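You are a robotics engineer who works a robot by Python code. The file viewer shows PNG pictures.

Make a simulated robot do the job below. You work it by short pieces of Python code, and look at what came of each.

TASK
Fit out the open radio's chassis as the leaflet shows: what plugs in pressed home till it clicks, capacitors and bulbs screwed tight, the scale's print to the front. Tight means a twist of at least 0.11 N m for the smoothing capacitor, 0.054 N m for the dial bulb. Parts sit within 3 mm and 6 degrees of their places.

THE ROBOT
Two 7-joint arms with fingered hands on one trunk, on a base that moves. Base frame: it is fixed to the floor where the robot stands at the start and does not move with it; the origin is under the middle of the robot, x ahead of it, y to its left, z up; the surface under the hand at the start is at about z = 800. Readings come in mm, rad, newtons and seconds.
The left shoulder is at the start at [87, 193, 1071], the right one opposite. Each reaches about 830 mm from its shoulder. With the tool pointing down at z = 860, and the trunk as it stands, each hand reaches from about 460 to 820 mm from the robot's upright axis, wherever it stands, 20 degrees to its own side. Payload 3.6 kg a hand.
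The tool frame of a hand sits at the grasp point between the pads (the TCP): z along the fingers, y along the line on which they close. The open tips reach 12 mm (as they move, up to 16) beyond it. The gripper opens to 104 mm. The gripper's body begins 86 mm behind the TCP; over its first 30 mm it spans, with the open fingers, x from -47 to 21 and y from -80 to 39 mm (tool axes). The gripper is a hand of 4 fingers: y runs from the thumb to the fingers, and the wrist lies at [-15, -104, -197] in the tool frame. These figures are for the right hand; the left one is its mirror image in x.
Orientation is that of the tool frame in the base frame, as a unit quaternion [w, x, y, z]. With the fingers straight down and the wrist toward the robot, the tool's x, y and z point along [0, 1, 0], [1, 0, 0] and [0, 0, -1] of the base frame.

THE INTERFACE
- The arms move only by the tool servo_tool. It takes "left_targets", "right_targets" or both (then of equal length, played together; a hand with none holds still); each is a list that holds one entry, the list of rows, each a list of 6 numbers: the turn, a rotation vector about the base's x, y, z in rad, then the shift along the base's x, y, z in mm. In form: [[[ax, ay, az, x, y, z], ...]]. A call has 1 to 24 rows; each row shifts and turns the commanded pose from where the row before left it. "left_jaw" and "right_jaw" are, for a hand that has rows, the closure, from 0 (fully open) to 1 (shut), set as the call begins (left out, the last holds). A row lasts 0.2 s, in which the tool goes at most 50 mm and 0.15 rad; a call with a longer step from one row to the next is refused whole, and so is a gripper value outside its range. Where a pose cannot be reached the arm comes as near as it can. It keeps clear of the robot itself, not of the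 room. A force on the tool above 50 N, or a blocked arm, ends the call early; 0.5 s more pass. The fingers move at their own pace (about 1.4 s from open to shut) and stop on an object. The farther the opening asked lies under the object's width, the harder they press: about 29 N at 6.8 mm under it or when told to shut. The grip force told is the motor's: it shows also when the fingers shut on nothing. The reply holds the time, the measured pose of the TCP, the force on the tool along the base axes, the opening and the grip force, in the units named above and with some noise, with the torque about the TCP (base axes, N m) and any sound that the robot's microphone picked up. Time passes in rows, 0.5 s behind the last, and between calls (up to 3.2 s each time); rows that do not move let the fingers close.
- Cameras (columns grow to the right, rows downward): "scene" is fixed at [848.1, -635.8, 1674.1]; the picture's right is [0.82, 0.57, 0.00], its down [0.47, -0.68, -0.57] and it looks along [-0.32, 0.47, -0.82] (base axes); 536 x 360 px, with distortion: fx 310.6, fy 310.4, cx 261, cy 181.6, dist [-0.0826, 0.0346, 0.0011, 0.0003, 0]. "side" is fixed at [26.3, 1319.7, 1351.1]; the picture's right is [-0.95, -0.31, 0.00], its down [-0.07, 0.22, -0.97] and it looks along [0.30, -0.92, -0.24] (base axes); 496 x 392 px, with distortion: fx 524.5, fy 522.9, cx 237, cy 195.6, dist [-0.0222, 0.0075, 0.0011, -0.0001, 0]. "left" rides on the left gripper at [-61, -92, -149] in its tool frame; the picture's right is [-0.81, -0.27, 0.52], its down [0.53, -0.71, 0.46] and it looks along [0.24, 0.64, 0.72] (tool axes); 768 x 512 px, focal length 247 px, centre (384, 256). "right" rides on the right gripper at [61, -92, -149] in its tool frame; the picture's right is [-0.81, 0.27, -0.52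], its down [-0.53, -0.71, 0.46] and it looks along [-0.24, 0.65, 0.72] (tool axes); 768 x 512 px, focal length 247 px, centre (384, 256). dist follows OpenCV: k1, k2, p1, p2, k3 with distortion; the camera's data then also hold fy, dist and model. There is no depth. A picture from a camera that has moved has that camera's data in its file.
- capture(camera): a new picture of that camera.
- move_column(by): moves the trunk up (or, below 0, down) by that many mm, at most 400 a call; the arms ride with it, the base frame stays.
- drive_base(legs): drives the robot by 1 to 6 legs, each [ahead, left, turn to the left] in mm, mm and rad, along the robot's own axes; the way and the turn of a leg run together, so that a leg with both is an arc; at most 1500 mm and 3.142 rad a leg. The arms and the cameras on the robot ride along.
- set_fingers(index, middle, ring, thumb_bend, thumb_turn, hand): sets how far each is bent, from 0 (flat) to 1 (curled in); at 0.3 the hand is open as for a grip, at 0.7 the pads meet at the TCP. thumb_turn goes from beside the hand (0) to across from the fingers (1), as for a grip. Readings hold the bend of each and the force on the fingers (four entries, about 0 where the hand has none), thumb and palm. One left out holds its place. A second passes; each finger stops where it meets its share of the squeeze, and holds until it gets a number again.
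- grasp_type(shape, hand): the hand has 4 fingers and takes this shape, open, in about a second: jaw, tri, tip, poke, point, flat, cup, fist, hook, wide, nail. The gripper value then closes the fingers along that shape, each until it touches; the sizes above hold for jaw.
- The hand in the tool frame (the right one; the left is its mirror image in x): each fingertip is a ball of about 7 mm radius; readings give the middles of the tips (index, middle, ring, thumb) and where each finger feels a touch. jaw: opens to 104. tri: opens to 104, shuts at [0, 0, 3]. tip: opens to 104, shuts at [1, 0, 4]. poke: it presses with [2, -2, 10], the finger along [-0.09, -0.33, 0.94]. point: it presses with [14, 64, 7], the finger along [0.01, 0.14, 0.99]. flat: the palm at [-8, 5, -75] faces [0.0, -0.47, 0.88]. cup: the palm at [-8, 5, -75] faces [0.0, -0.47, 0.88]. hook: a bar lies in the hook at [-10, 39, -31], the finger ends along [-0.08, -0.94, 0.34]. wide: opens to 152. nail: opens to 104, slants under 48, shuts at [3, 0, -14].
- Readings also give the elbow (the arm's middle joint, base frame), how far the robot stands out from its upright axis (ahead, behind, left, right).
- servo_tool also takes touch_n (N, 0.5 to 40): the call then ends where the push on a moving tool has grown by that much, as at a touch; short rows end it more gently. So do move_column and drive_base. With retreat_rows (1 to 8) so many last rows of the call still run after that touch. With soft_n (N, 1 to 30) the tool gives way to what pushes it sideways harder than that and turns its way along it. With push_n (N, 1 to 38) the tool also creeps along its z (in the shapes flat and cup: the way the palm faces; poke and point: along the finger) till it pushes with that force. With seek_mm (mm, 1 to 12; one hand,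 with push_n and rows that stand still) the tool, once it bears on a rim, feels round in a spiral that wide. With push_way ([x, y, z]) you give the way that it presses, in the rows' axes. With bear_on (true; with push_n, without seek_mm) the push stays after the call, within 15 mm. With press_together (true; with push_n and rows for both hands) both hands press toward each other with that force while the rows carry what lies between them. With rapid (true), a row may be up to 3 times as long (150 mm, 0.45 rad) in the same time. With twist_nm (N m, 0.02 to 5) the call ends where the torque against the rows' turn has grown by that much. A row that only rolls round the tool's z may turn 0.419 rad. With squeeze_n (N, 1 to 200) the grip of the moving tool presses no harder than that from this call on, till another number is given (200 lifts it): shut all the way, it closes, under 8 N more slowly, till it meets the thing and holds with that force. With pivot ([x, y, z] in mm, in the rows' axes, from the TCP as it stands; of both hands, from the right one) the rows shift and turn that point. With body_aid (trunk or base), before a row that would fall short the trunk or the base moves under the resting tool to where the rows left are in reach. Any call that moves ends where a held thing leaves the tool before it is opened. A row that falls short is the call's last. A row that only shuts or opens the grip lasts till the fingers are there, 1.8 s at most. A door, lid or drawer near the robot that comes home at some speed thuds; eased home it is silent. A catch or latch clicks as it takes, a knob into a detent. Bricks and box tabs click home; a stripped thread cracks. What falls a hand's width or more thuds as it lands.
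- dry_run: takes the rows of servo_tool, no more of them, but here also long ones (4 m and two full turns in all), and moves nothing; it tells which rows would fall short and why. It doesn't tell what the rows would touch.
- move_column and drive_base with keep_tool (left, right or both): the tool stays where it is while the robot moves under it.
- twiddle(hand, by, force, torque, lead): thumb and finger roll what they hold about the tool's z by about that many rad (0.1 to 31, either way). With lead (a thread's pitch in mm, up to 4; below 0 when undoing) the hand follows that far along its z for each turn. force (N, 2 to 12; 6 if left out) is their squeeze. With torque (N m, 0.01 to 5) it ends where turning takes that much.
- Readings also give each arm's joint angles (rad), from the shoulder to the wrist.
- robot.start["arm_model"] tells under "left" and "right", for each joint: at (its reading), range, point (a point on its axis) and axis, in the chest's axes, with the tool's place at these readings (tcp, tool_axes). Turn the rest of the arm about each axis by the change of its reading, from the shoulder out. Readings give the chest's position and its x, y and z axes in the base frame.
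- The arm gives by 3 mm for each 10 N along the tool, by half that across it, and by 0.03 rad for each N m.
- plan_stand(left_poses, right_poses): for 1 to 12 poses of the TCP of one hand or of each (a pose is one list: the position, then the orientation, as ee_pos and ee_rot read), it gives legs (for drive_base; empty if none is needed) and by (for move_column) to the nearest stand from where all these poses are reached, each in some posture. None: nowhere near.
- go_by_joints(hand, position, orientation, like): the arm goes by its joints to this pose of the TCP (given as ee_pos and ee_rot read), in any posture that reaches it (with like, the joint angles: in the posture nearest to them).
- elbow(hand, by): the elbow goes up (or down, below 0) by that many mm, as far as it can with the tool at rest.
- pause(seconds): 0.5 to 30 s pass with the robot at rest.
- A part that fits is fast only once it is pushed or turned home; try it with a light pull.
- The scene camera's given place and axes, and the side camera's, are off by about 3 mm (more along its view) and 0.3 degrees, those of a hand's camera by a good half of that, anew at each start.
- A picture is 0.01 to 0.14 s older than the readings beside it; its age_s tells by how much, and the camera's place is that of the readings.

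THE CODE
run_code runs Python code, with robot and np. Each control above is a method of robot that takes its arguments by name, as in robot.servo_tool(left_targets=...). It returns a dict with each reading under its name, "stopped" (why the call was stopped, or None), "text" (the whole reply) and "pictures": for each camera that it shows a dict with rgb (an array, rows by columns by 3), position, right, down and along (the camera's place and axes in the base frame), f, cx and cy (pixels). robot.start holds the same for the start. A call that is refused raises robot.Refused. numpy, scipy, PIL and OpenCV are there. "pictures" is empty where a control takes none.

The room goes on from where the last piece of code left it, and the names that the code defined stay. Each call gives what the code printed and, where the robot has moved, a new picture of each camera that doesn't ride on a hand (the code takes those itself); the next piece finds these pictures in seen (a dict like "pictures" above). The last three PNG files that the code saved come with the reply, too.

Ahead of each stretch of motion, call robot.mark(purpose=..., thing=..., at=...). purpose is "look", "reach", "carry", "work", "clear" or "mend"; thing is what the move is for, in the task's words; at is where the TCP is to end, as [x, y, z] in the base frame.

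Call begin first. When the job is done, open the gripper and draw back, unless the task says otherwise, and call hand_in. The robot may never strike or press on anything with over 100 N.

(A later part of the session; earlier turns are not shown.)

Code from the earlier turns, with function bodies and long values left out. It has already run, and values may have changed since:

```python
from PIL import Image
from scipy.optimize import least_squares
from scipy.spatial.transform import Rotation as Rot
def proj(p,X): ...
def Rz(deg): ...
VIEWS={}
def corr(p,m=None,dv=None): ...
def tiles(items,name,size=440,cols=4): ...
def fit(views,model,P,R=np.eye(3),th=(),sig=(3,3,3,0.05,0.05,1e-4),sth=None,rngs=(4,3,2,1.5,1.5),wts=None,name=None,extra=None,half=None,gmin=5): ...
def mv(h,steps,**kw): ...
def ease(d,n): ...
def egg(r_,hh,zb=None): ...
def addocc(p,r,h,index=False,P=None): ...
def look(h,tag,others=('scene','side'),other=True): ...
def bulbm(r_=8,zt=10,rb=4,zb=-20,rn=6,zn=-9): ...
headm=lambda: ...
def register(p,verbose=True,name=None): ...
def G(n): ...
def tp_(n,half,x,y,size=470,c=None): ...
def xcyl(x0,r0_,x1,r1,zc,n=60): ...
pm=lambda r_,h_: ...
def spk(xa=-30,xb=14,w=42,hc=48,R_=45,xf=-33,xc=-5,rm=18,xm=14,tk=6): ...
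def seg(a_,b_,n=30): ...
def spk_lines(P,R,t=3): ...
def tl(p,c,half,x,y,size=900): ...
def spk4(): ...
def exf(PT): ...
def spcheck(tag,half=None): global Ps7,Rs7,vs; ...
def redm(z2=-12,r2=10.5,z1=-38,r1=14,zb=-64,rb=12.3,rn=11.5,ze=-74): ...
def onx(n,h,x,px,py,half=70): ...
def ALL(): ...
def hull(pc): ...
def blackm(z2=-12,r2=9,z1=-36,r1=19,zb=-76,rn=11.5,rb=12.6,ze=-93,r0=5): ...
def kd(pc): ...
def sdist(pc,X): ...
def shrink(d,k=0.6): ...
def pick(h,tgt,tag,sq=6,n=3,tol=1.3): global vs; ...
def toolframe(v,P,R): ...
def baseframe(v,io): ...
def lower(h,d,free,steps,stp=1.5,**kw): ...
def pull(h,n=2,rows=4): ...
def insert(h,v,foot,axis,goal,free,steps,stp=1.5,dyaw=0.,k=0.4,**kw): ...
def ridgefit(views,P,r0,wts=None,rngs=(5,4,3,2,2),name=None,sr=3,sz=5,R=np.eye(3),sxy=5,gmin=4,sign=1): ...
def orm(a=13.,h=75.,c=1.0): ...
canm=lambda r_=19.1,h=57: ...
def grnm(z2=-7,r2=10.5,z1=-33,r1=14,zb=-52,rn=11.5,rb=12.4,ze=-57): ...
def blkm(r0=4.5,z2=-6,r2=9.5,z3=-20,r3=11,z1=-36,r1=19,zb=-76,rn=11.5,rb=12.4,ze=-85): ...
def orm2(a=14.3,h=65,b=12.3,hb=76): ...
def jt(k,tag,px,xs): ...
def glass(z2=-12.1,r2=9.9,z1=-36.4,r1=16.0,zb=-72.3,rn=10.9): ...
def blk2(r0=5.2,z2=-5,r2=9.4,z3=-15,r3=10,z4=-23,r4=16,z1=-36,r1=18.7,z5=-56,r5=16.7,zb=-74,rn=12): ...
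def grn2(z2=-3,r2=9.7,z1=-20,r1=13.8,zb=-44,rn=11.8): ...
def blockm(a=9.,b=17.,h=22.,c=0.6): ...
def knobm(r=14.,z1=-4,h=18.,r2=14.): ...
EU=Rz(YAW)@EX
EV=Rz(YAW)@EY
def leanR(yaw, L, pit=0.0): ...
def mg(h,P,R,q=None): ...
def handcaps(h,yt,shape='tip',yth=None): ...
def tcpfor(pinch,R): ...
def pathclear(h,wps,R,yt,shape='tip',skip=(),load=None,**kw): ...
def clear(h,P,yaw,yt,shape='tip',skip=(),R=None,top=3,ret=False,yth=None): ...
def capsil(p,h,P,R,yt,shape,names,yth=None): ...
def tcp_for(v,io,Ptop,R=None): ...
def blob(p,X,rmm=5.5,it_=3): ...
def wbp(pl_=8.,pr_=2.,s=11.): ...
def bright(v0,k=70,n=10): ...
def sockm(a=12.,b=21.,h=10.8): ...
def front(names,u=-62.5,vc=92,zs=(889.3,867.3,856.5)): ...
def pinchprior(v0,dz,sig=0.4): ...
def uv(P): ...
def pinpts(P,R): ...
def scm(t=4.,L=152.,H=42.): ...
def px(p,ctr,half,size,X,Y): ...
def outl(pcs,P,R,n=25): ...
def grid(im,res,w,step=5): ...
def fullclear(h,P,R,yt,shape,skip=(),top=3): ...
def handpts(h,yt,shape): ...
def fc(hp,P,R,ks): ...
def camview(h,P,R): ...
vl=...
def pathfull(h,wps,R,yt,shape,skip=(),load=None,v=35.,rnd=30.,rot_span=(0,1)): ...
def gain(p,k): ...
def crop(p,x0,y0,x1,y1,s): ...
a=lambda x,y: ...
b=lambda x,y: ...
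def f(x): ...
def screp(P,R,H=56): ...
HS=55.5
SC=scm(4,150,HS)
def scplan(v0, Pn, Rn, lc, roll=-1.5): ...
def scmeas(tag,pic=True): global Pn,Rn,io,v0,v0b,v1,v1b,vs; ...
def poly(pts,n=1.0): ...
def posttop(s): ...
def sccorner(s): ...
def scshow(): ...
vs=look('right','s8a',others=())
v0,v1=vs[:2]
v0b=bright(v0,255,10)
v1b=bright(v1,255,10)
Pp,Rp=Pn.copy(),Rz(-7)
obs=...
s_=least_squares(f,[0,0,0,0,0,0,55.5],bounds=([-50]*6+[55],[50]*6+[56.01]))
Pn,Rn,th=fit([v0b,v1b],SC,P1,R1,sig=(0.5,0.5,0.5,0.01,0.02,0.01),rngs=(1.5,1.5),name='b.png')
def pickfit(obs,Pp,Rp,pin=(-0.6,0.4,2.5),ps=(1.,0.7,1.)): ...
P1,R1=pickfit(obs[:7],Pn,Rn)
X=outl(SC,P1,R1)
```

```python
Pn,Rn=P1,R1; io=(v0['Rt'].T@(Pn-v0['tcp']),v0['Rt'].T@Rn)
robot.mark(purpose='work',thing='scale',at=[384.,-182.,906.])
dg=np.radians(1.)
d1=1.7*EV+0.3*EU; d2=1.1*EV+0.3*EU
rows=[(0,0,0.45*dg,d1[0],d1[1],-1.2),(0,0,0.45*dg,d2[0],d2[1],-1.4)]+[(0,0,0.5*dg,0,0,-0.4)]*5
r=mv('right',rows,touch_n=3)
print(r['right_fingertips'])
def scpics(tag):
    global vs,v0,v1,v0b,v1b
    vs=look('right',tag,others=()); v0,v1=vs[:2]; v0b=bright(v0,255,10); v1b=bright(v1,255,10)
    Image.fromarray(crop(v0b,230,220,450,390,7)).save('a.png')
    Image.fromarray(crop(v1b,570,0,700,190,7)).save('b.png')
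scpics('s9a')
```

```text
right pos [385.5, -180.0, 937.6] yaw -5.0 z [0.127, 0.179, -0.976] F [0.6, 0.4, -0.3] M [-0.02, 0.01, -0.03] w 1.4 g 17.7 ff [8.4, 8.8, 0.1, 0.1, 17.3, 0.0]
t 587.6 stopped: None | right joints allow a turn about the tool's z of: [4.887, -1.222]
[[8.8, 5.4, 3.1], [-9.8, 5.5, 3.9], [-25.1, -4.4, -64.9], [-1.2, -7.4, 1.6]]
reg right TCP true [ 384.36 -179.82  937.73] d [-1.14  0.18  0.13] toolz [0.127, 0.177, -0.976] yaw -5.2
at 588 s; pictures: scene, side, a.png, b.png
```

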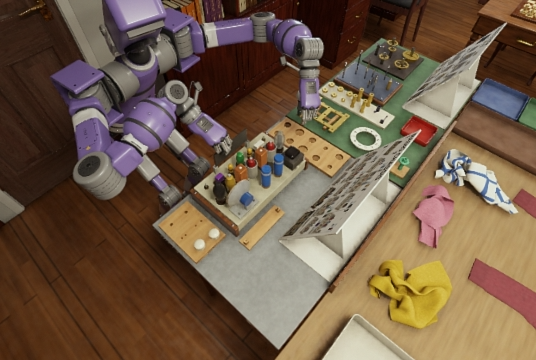

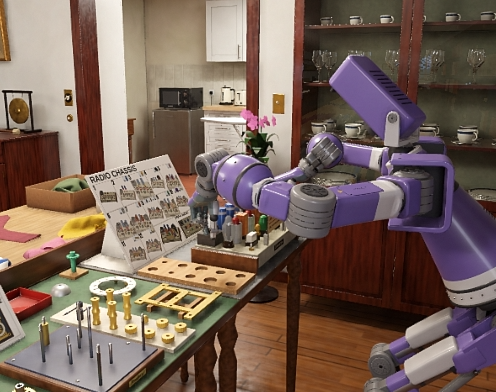

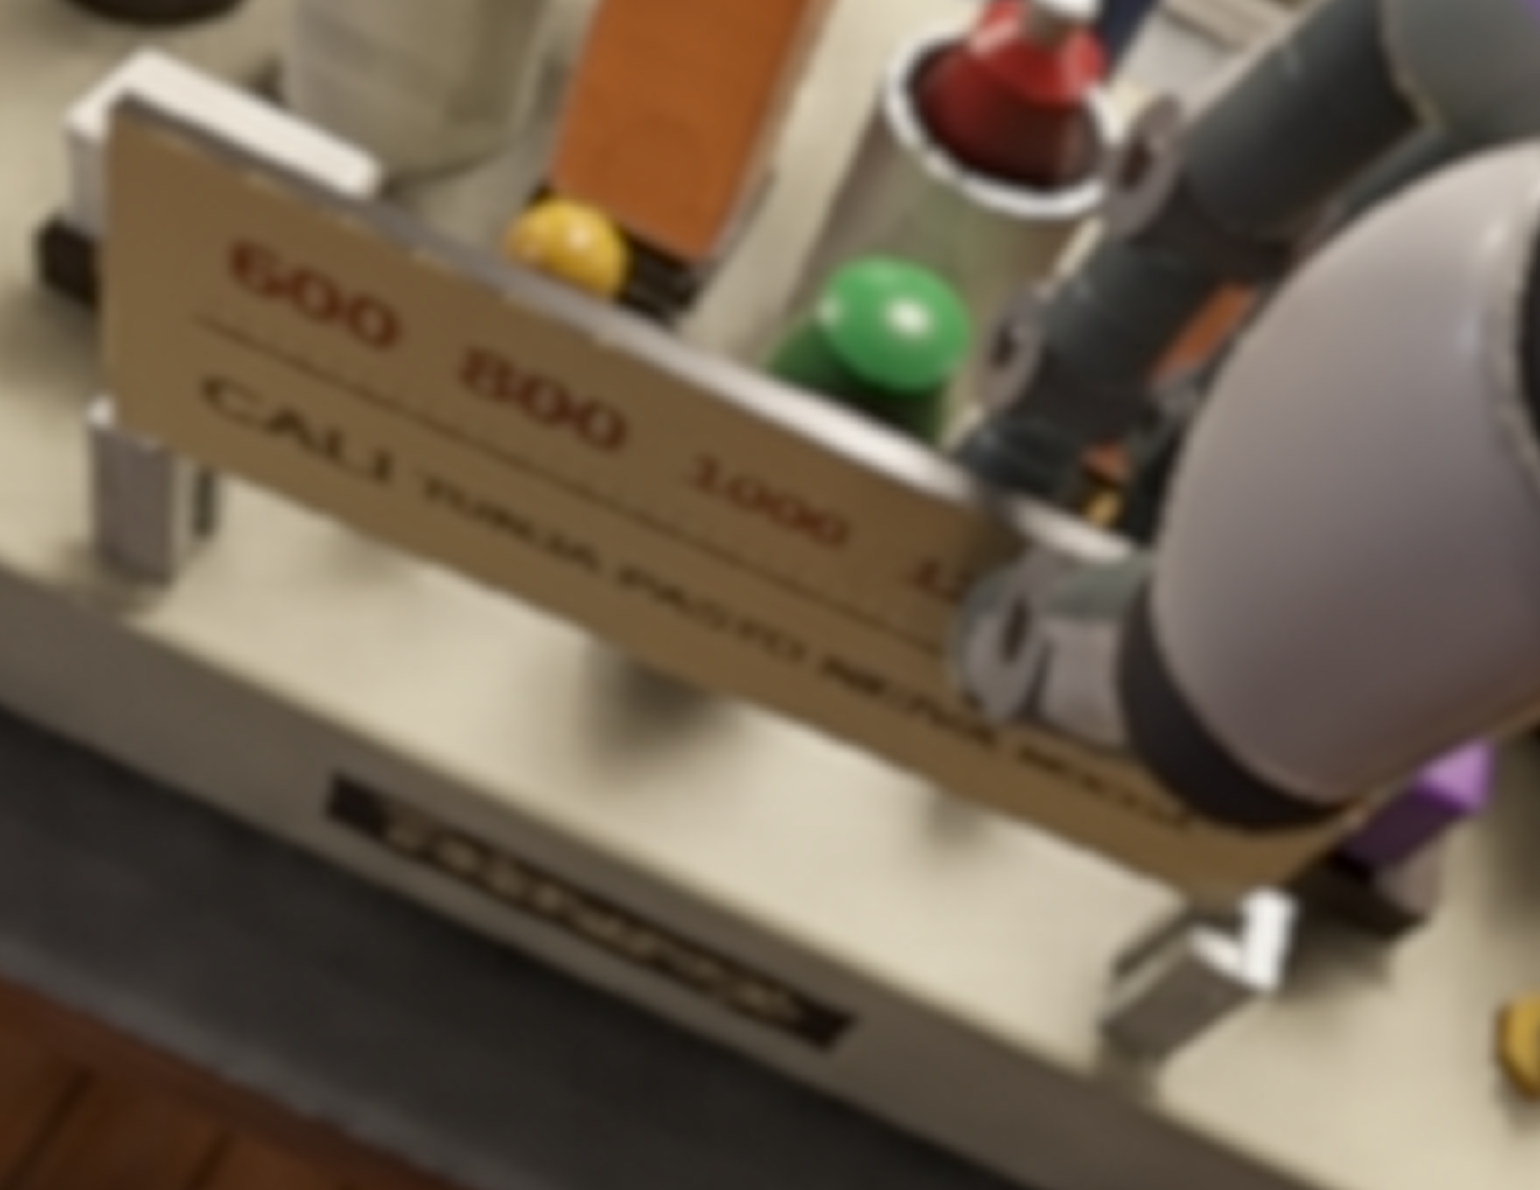

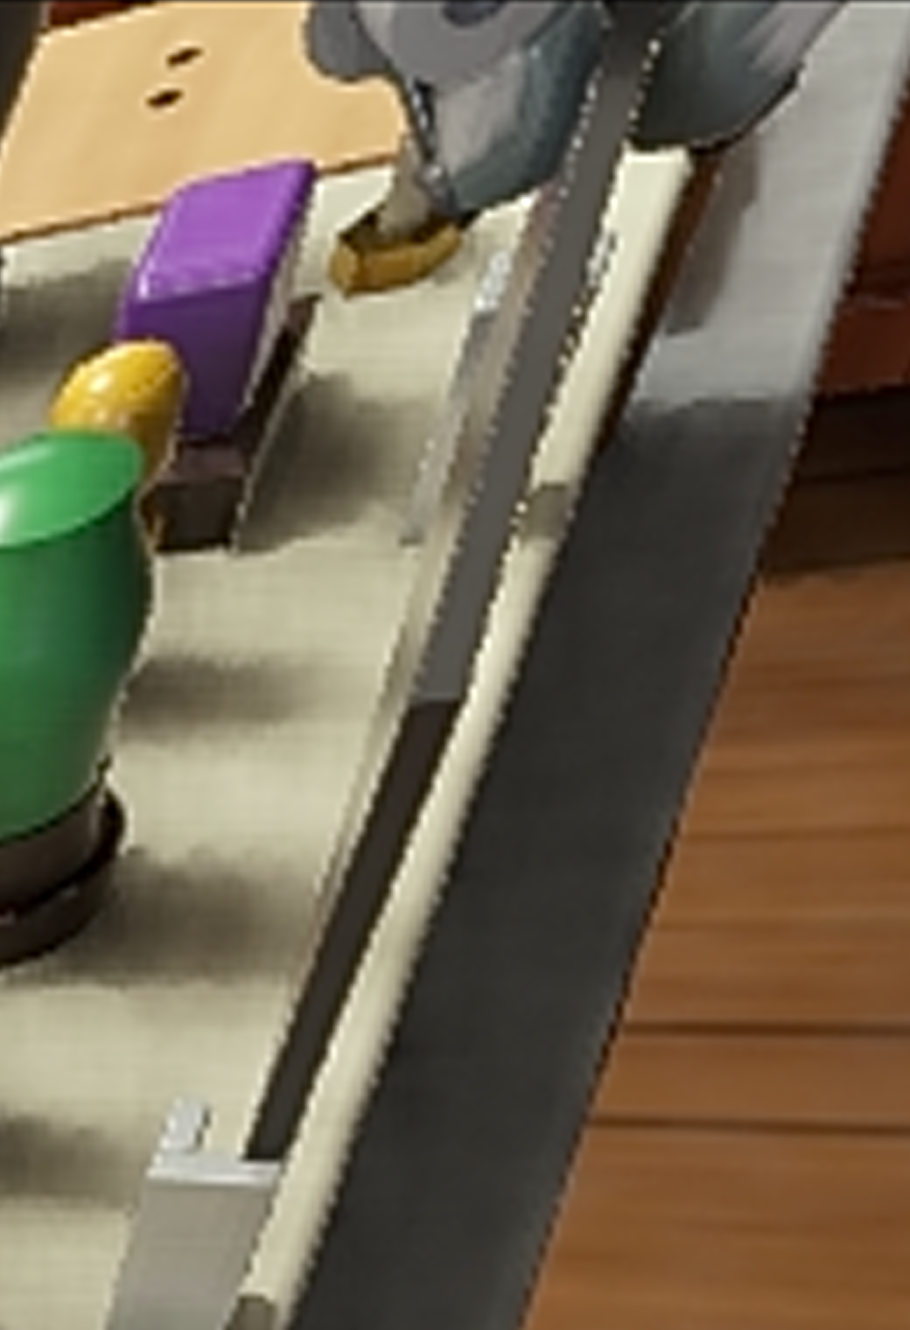

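```python
obs=[(v0,a(112,108),(-2,75,0)),(v0,a(115,415),(-2,75,-56)),(v0,a(1240,903),(-2,-75,-56)),(v1,b(460,700),(-2,75,0)),(v1,b(412,700),(2,75,0)),(v1,b(287,1165),(-2,75,-56)),(v1,b(243,1162),(2,75,-56))]
P1,R1=pickfit(obs,Pn,Rn)
Pn,Rn,th=fit([v0b,v1b],SC,P1,R1,sig=(0.5,0.5,0.5,0.005,0.02,0.01),rngs=(1.5,1.5)); screp(Pn,Rn,HS)
scshow()
for k in('s4ah','s5ah','s6ah','s7ah','s8ah','s9ah'):
    p=register(corr(VIEWS[k]),False); print(k,uv(p['tcp']).round(2),p['tcp'][2].round(2),uv(p['read']['right_ee_pos']).round(2),p['read']['right_ee_pos'][2])
```

```text
[-0.6 -0.4 -0.5  1.1  0.   0.5  1.1 -0.5 -1.   0.3 -0.4 -0.4 -0.7 -0.1 -0.7  0.9  0. ]
  corner 1 [-95.61  77.33] 888.37
  corner -1 [-88.31 -72.5 ] 888.7
  yaw rel 2.82  top toward back -0.72  left end up -0.12
P [ 387.09 -151.18  944.08] axis [-0.011, 0.008, 1.0] yaw -4.9 th [] sd [0.08 0.2  0.14] [0.18 0.1  0.07] []
  corner 1 [-95.61  77.1 ] 888.09
  corner -1 [-90.32 -72.8 ] 889.08
  yaw rel 2.05  top toward back -0.67  left end up -0.38
s4ah [-91.34 -29.68] 947.67 [-91.03 -30.95] 946.8
s5ah [-93.   -29.16] 944.16 [-92.49 -29.72] 943.0
s6ah [-92.08 -28.29] 936.62 [-90.99 -29.64] 935.3
s7ah [-93.61 -31.4 ] 941.91 [-91.21 -31.98] 941.4
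s8ah [-93.43 -31.07] 941.71 [-90.96 -31.55] 941.2
s9ah [-92.86 -26.27] 937.73 [-91.7 -26.3] 937.6
at 588 s; pictures: a.png
```

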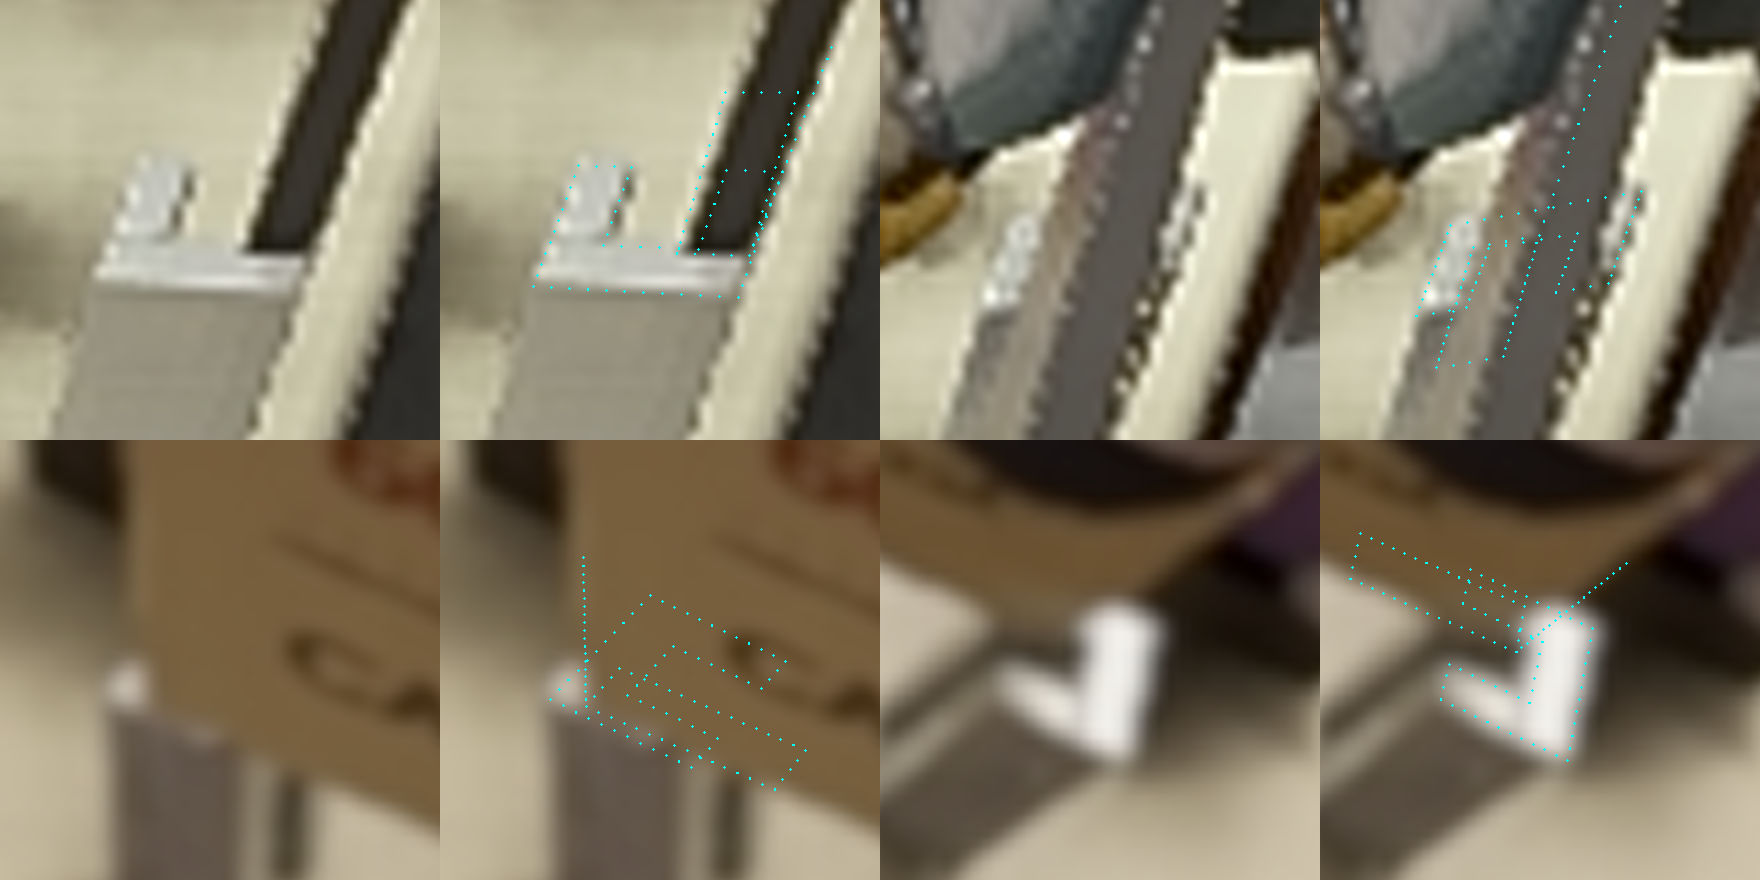

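```python
io=(v0['Rt'].T@(Pn-v0['tcp']),v0['Rt'].T@Rn)
rr=-0.5*dg*EU; d1=-0.4*EV
rows=[np.r_[rr,d1],np.r_[rr+[0,0,-0.3*dg],d1]]+[(0,0,-0.5*dg,0,0,0)]*4
r=mv('right',rows,touch_n=3)
print(r['right_fingertips'])
scpics('s10a')
```

```text
right pos [385.3, -182.9, 936.4] yaw -7.2 z [0.129, 0.163, -0.978] F [-0.6, 0.4, -0.2] M [-0.01, -0.02, 0.0] w 1.3 g 17.8 ff [8.1, 9.0, 0.0, 0.1, 17.1, 0.0]
t 589.2 stopped: None | right joints allow a turn about the tool's z of: [4.887, -1.222]
[[8.8, 5.4, 3.1], [-8.8, 5.2, 4.4], [-25.1, -4.4, -64.9], [-0.2, -8.5, 2.1]]
reg right TCP true [ 384.31 -182.1   936.7 ] d [-0.99  0.8   0.3 ] toolz [0.13, 0.161, -0.978] yaw -7.3
at 589 s; pictures: scene, side, a.png, b.png
```

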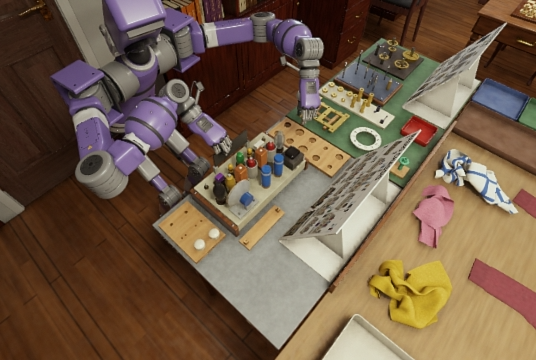

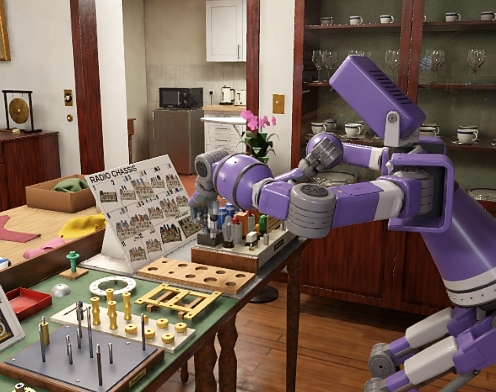

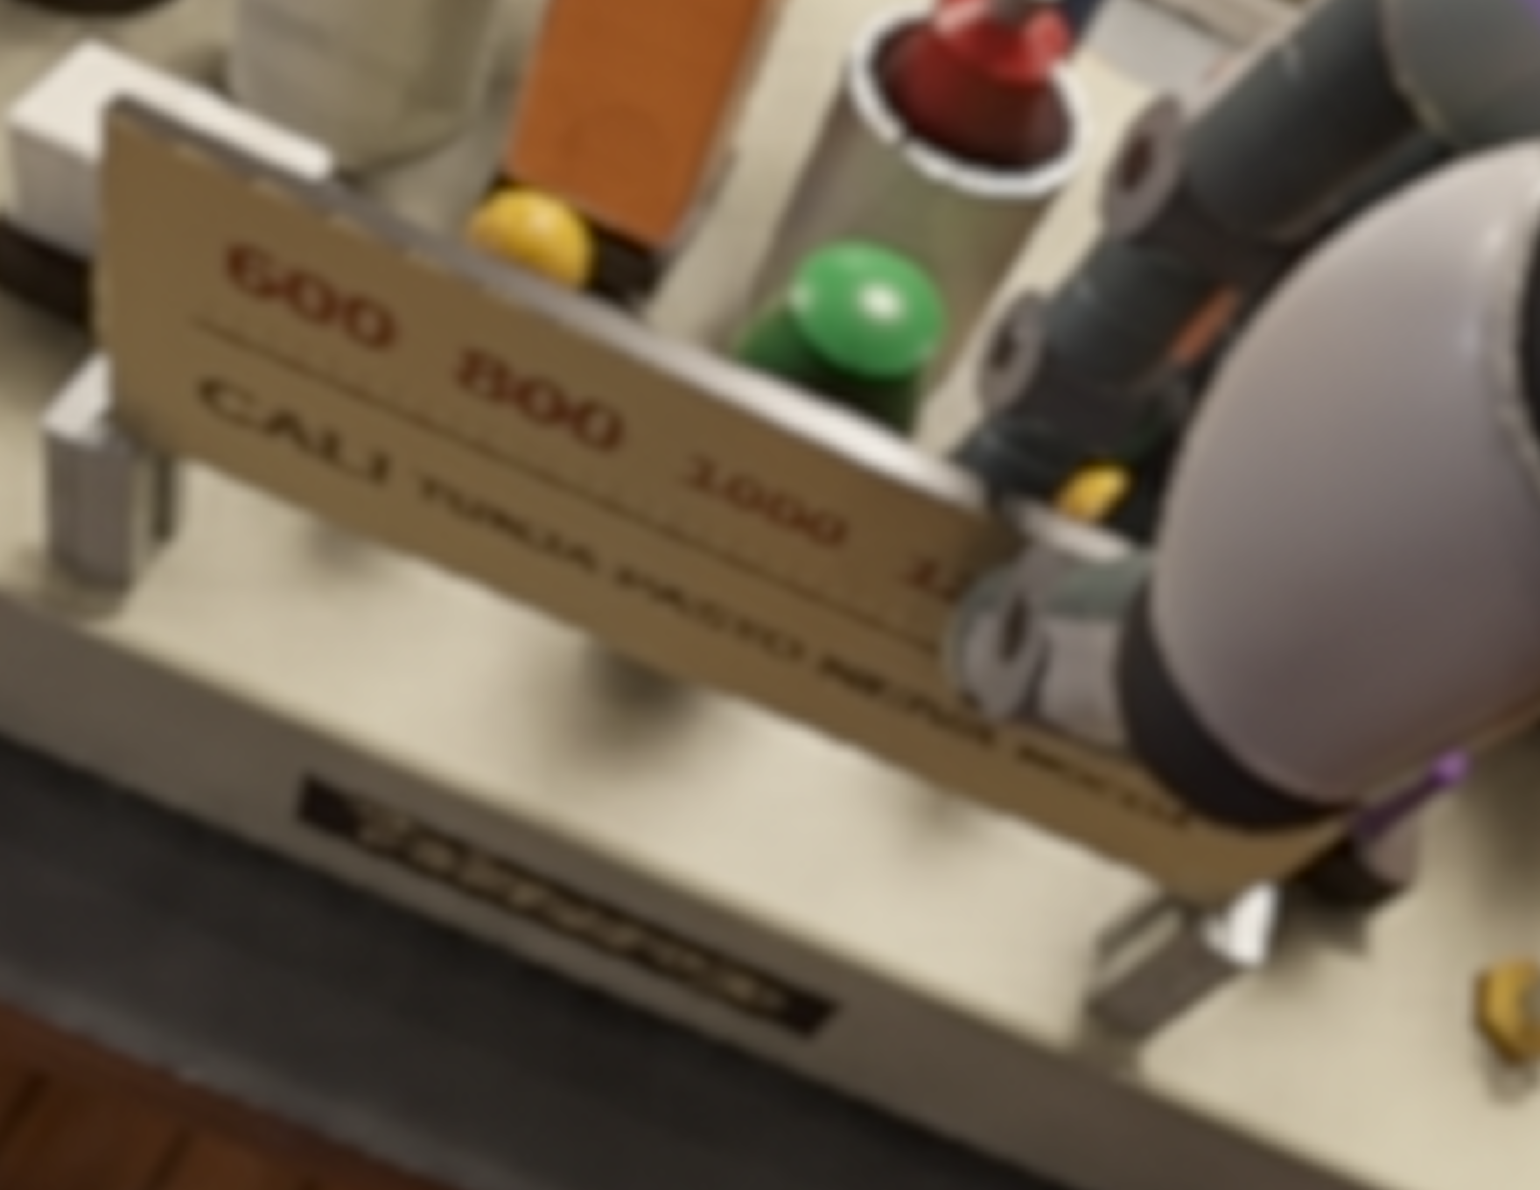

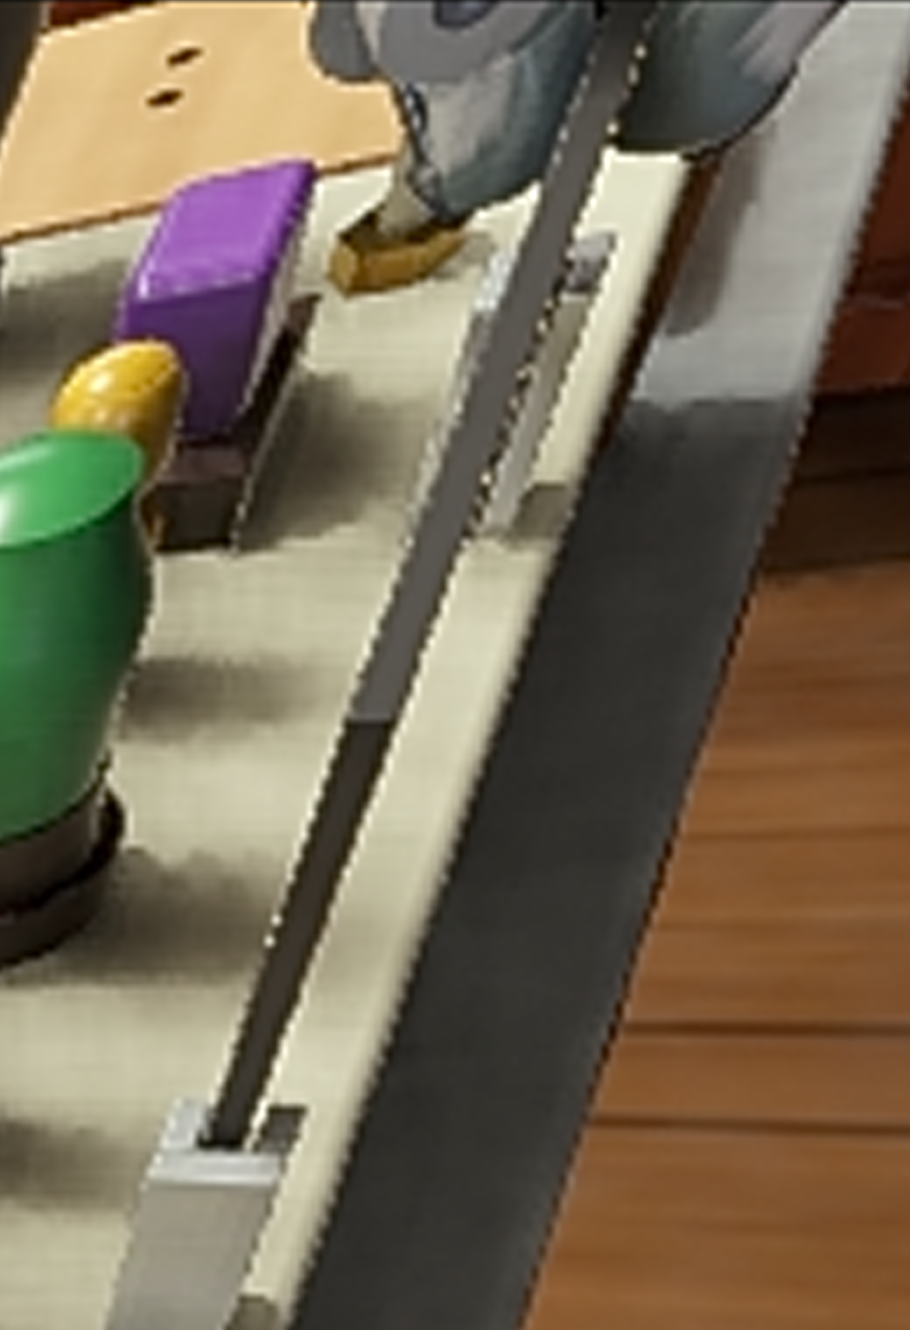

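```python
obs=[(v0,a(106,108),(-2,75,0)),(v0,a(112,418),(-2,75,-56)),(v0,a(1235,905),(-2,-75,-56)),(v1,b(396,720),(-2,75,0)),(v1,b(348,720),(2,75,0)),(v1,b(246,1148),(-2,75,-56)),(v1,b(200,1145),(2,75,-56))]
P1,R1=pickfit(obs,Pn,Rn)
Pn,Rn,th=fit([v0b,v1b],SC,P1,R1,sig=(0.5,0.5,0.5,0.005,0.02,0.01),rngs=(1.5,1.5)); screp(Pn,Rn,HS)
scshow()
```

```text
[-0.5 -0.3 -0.3  1.1  1.1  0.5  0.8 -1.1 -0.9 -0.5 -0.6  1.2 -0.4  1.3 -0.5  0.5 -0.3]
  corner 1 [-91.8   74.48] 886.01
  corner -1 [-90.59 -75.48] 889.1
  yaw rel 0.49  top toward back -0.53  left end up -1.18
P [ 387.9  -153.25  942.76] axis [-0.014, 0.022, 1.0] yaw -6.9 th [] sd [0.1  0.19 0.19] [0.19 0.12 0.1 ] []
  corner 1 [-91.71  74.38] 885.73
  corner -1 [-91.59 -75.59] 888.83
  yaw rel 0.08  top toward back -0.94  left end up -1.18
at 589 s; pictures: a.png
```

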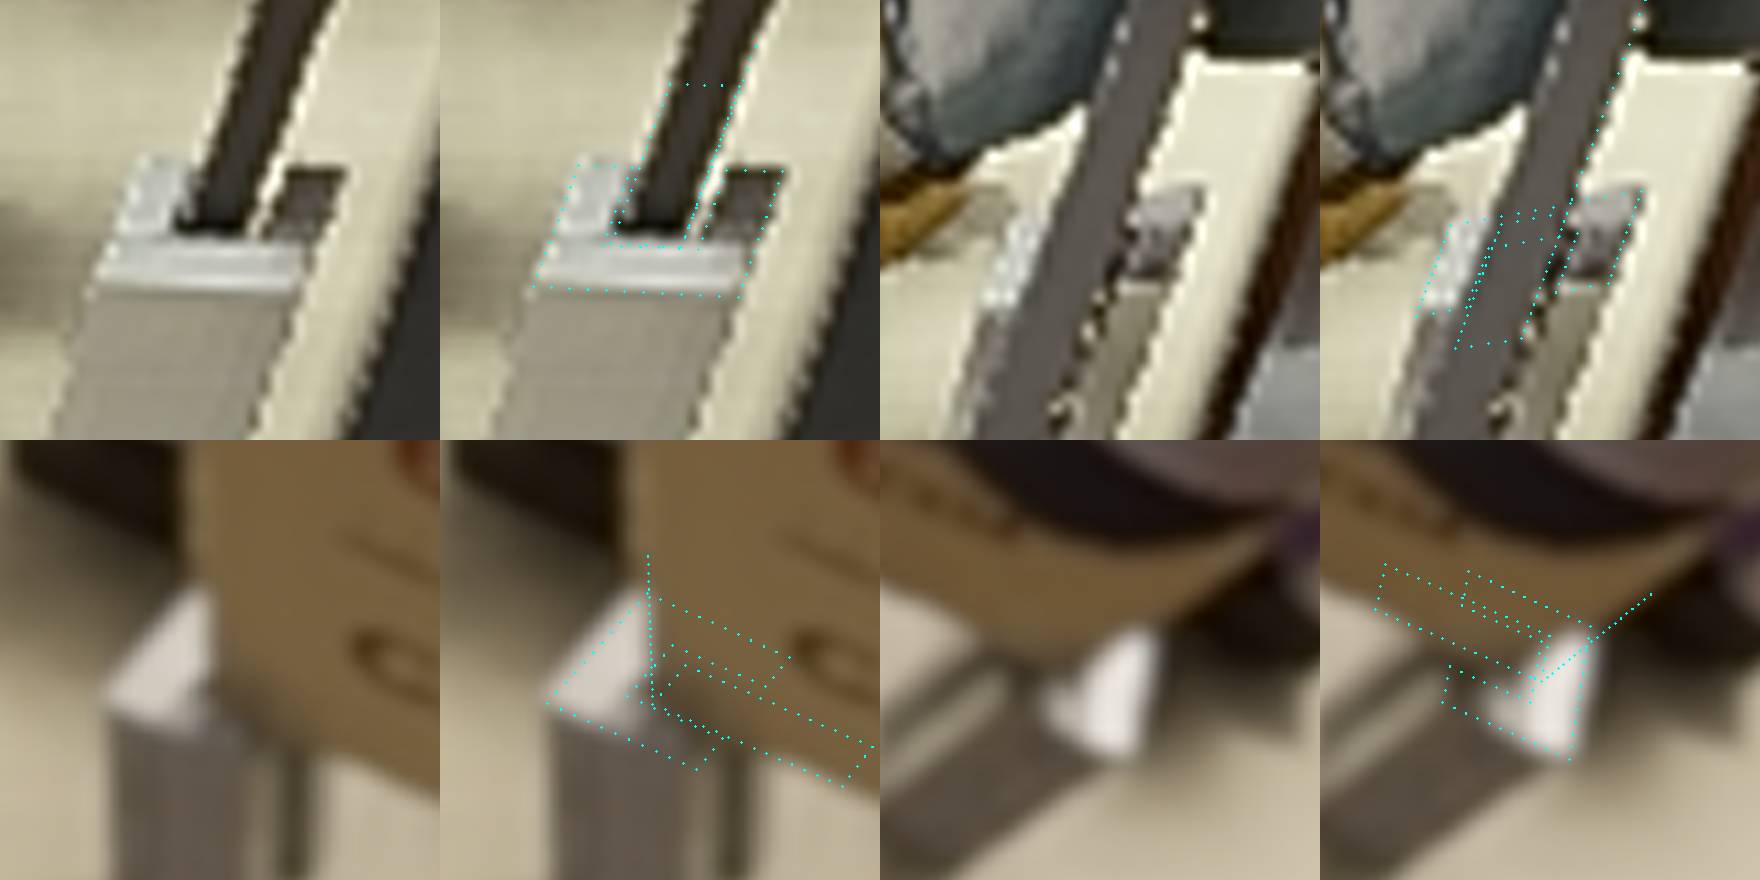

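```python
io=(v0['Rt'].T@(Pn-v0['tcp']),v0['Rt'].T@Rn)
d=-0.3*EU+0.15*EV
r=mv('right',[(d[0],d[1],-0.9)]+[(0,0,-1.2)]*5,touch_n=2.5)
print(r['right_fingertips'])
scpics('s11a')
Pp=v0['tcp']+v0['Rt']@io[0]; Rp=v0['Rt']@io[1]; screp(Pp,Rp,HS)
```

```text
right pos [383.5, -182.7, 930.8] yaw -7.2 z [0.129, 0.163, -0.978] F [-0.7, -0.2, -1.0] M [-0.02, -0.01, 0.02] w 1.3 g 17.9 ff [8.1, 8.7, 0.1, 0.0, 16.9, 0.0]
t 590.8 stopped: None | right joints allow a turn about the tool's z of: [4.887, -1.222]
[[8.8, 5.4, 3.1], [-8.8, 5.2, 4.4], [-25.1, -4.4, -64.9], [-0.2, -8.5, 2.1]]
reg right TCP true [ 384.31 -181.76  930.42] d [ 0.81  0.94 -0.38] toolz [0.131, 0.161, -0.978] yaw -7.3
  corner 1 [-91.77  74.73] 879.49
  corner -1 [-91.59 -75.24] 882.54
  yaw rel 0.10  top toward back -0.97  left end up -1.16
at 591 s; pictures: scene, side, a.png, b.png
```

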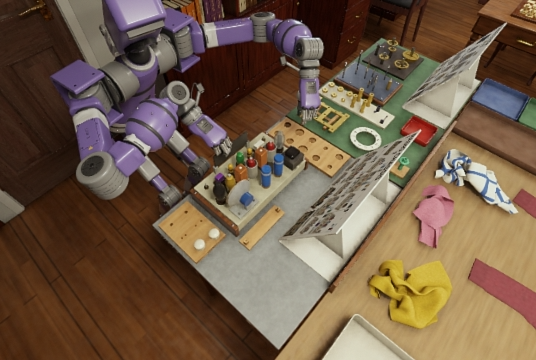

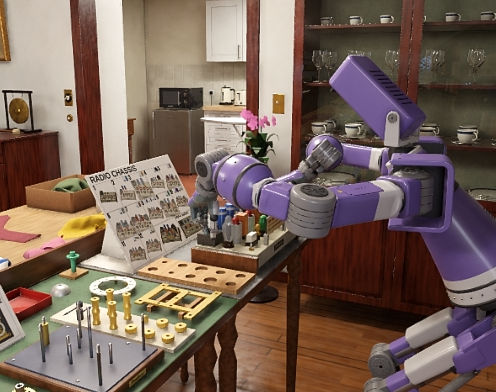

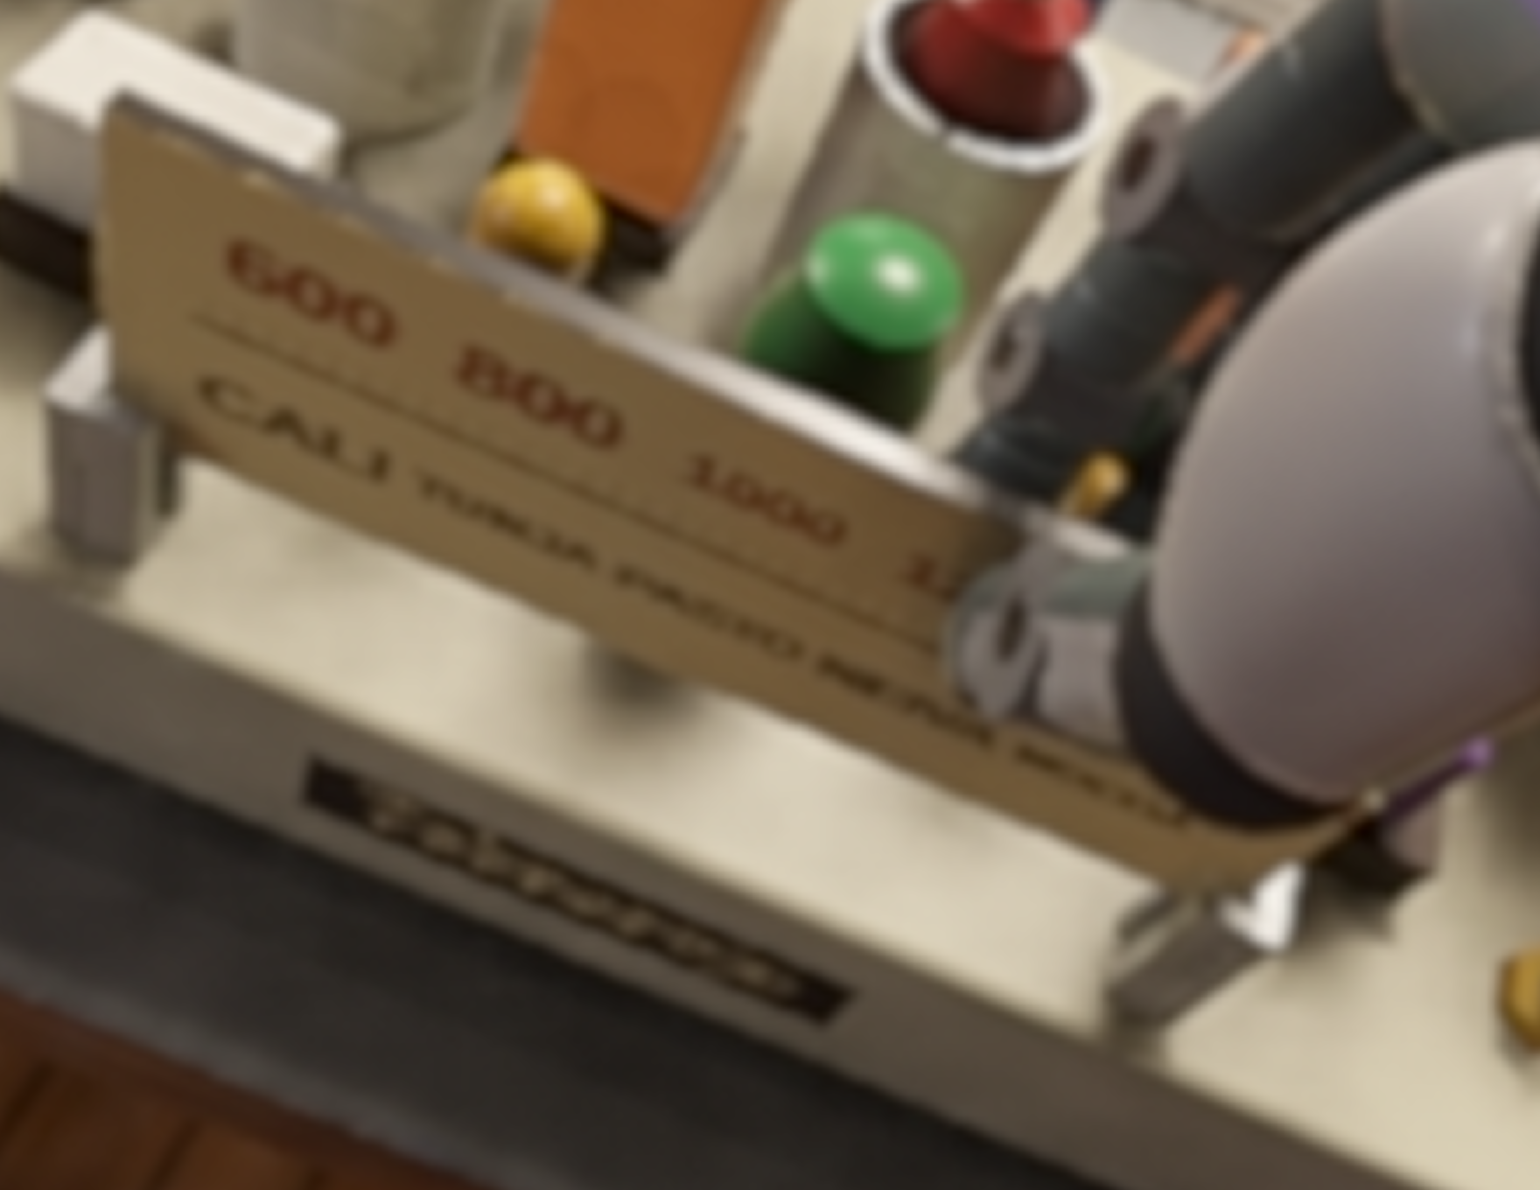

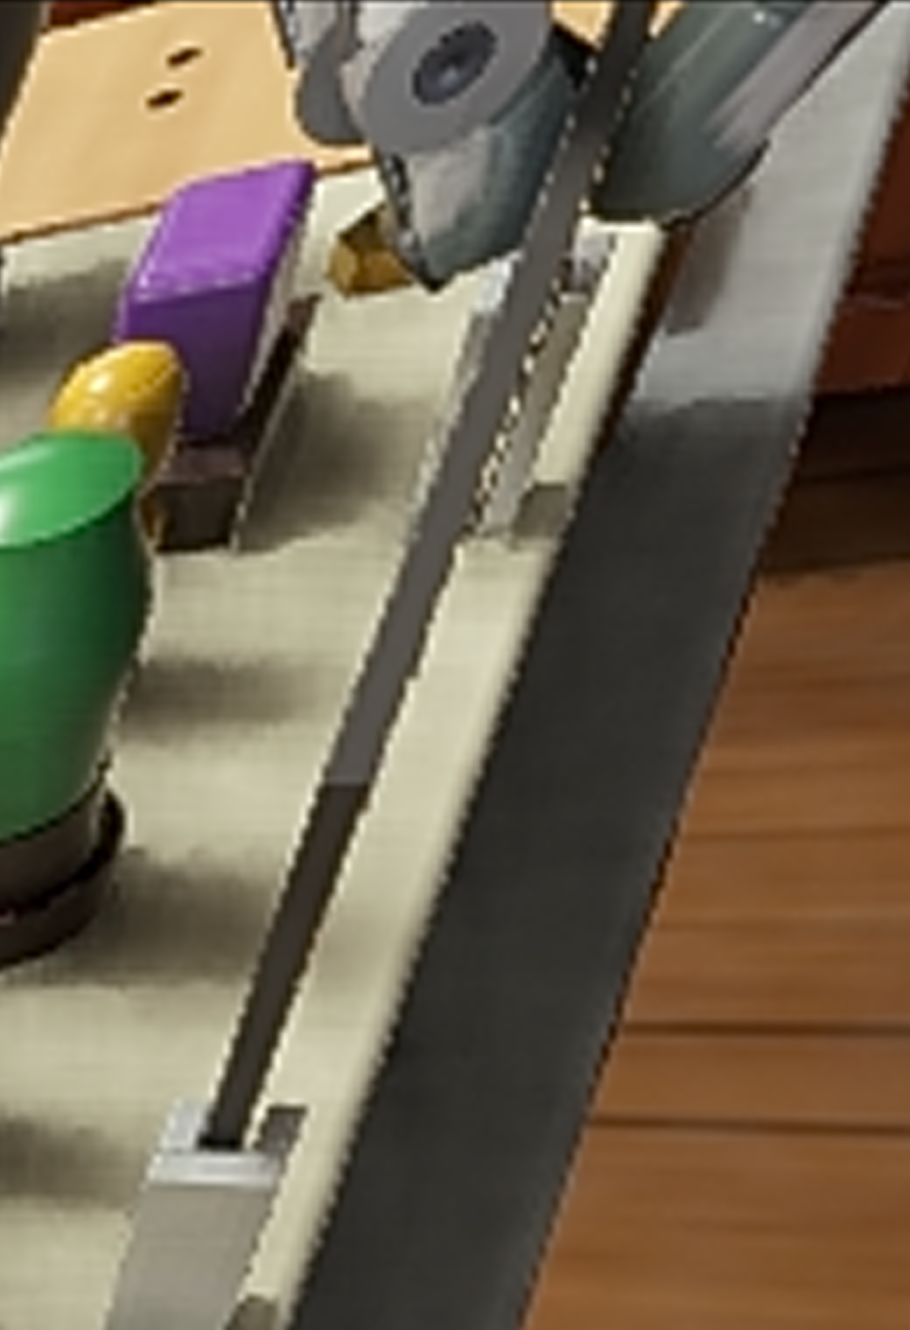

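```python
piv=[float(x) for x in Pp+Rp@[0,0,-HS+6]-v0['tcp']]
rr=(1.1*EU+0.8*EV)*dg
rows=[np.r_[rr*0.3,0,0,-3],np.r_[rr*0.35,0,0,-4],np.r_[rr*0.35,0,0,-4.5],(0,0,-4.5),(0,0,-3.5),(0,0,-2.2)]+[(0,0,-1.3)]*6
r=mv('right',rows,pivot=piv,touch_n=6)
print(r['right_fingertips'])
scpics('s12a')
Pp=v0['tcp']+v0['Rt']@io[0]; Rp=v0['Rt']@io[1]; screp(Pp,Rp,HS)
```

```text
right pos [384.3, -184.2, 904.6] yaw -7.5 z [0.121, 0.181, -0.976] F [-1.2, -0.3, 0.5] M [-0.02, 0.02, 0.03] w 1.3 g 18.7 ff [7.2, 10.9, 0.1, 0.1, 17.7, 0.1]
t 593.8 stopped: stopped in row 12 (right hand): the force on the tool changed by as much as was asked; the commanded pose now lies on the row's line, as far along as the tool got | right joints allow a turn about the tool's z of: [4.887, -1.222] / stopped in row 12 (right hand): the force on the tool changed by as much as was asked; the commanded pose now lies on the row's line, as far along as the tool got
[[8.8, 5.4, 3.1], [-5.8, 5.4, 2.7], [-25.1, -4.4, -64.9], [0.9, -7.2, 2.0]]
reg right TCP true [ 384.2  -183.48  904.68] d [-0.1   0.72  0.08] toolz [0.121, 0.177, -0.977] yaw -7.7
  corner 1 [-91.74  73.77] 855.32
  corner -1 [-92.34 -76.23] 856.07
  yaw rel -0.20  top toward back -0.24  left end up -0.29
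at 594 s; pictures: scene, side, a.png, b.png
```

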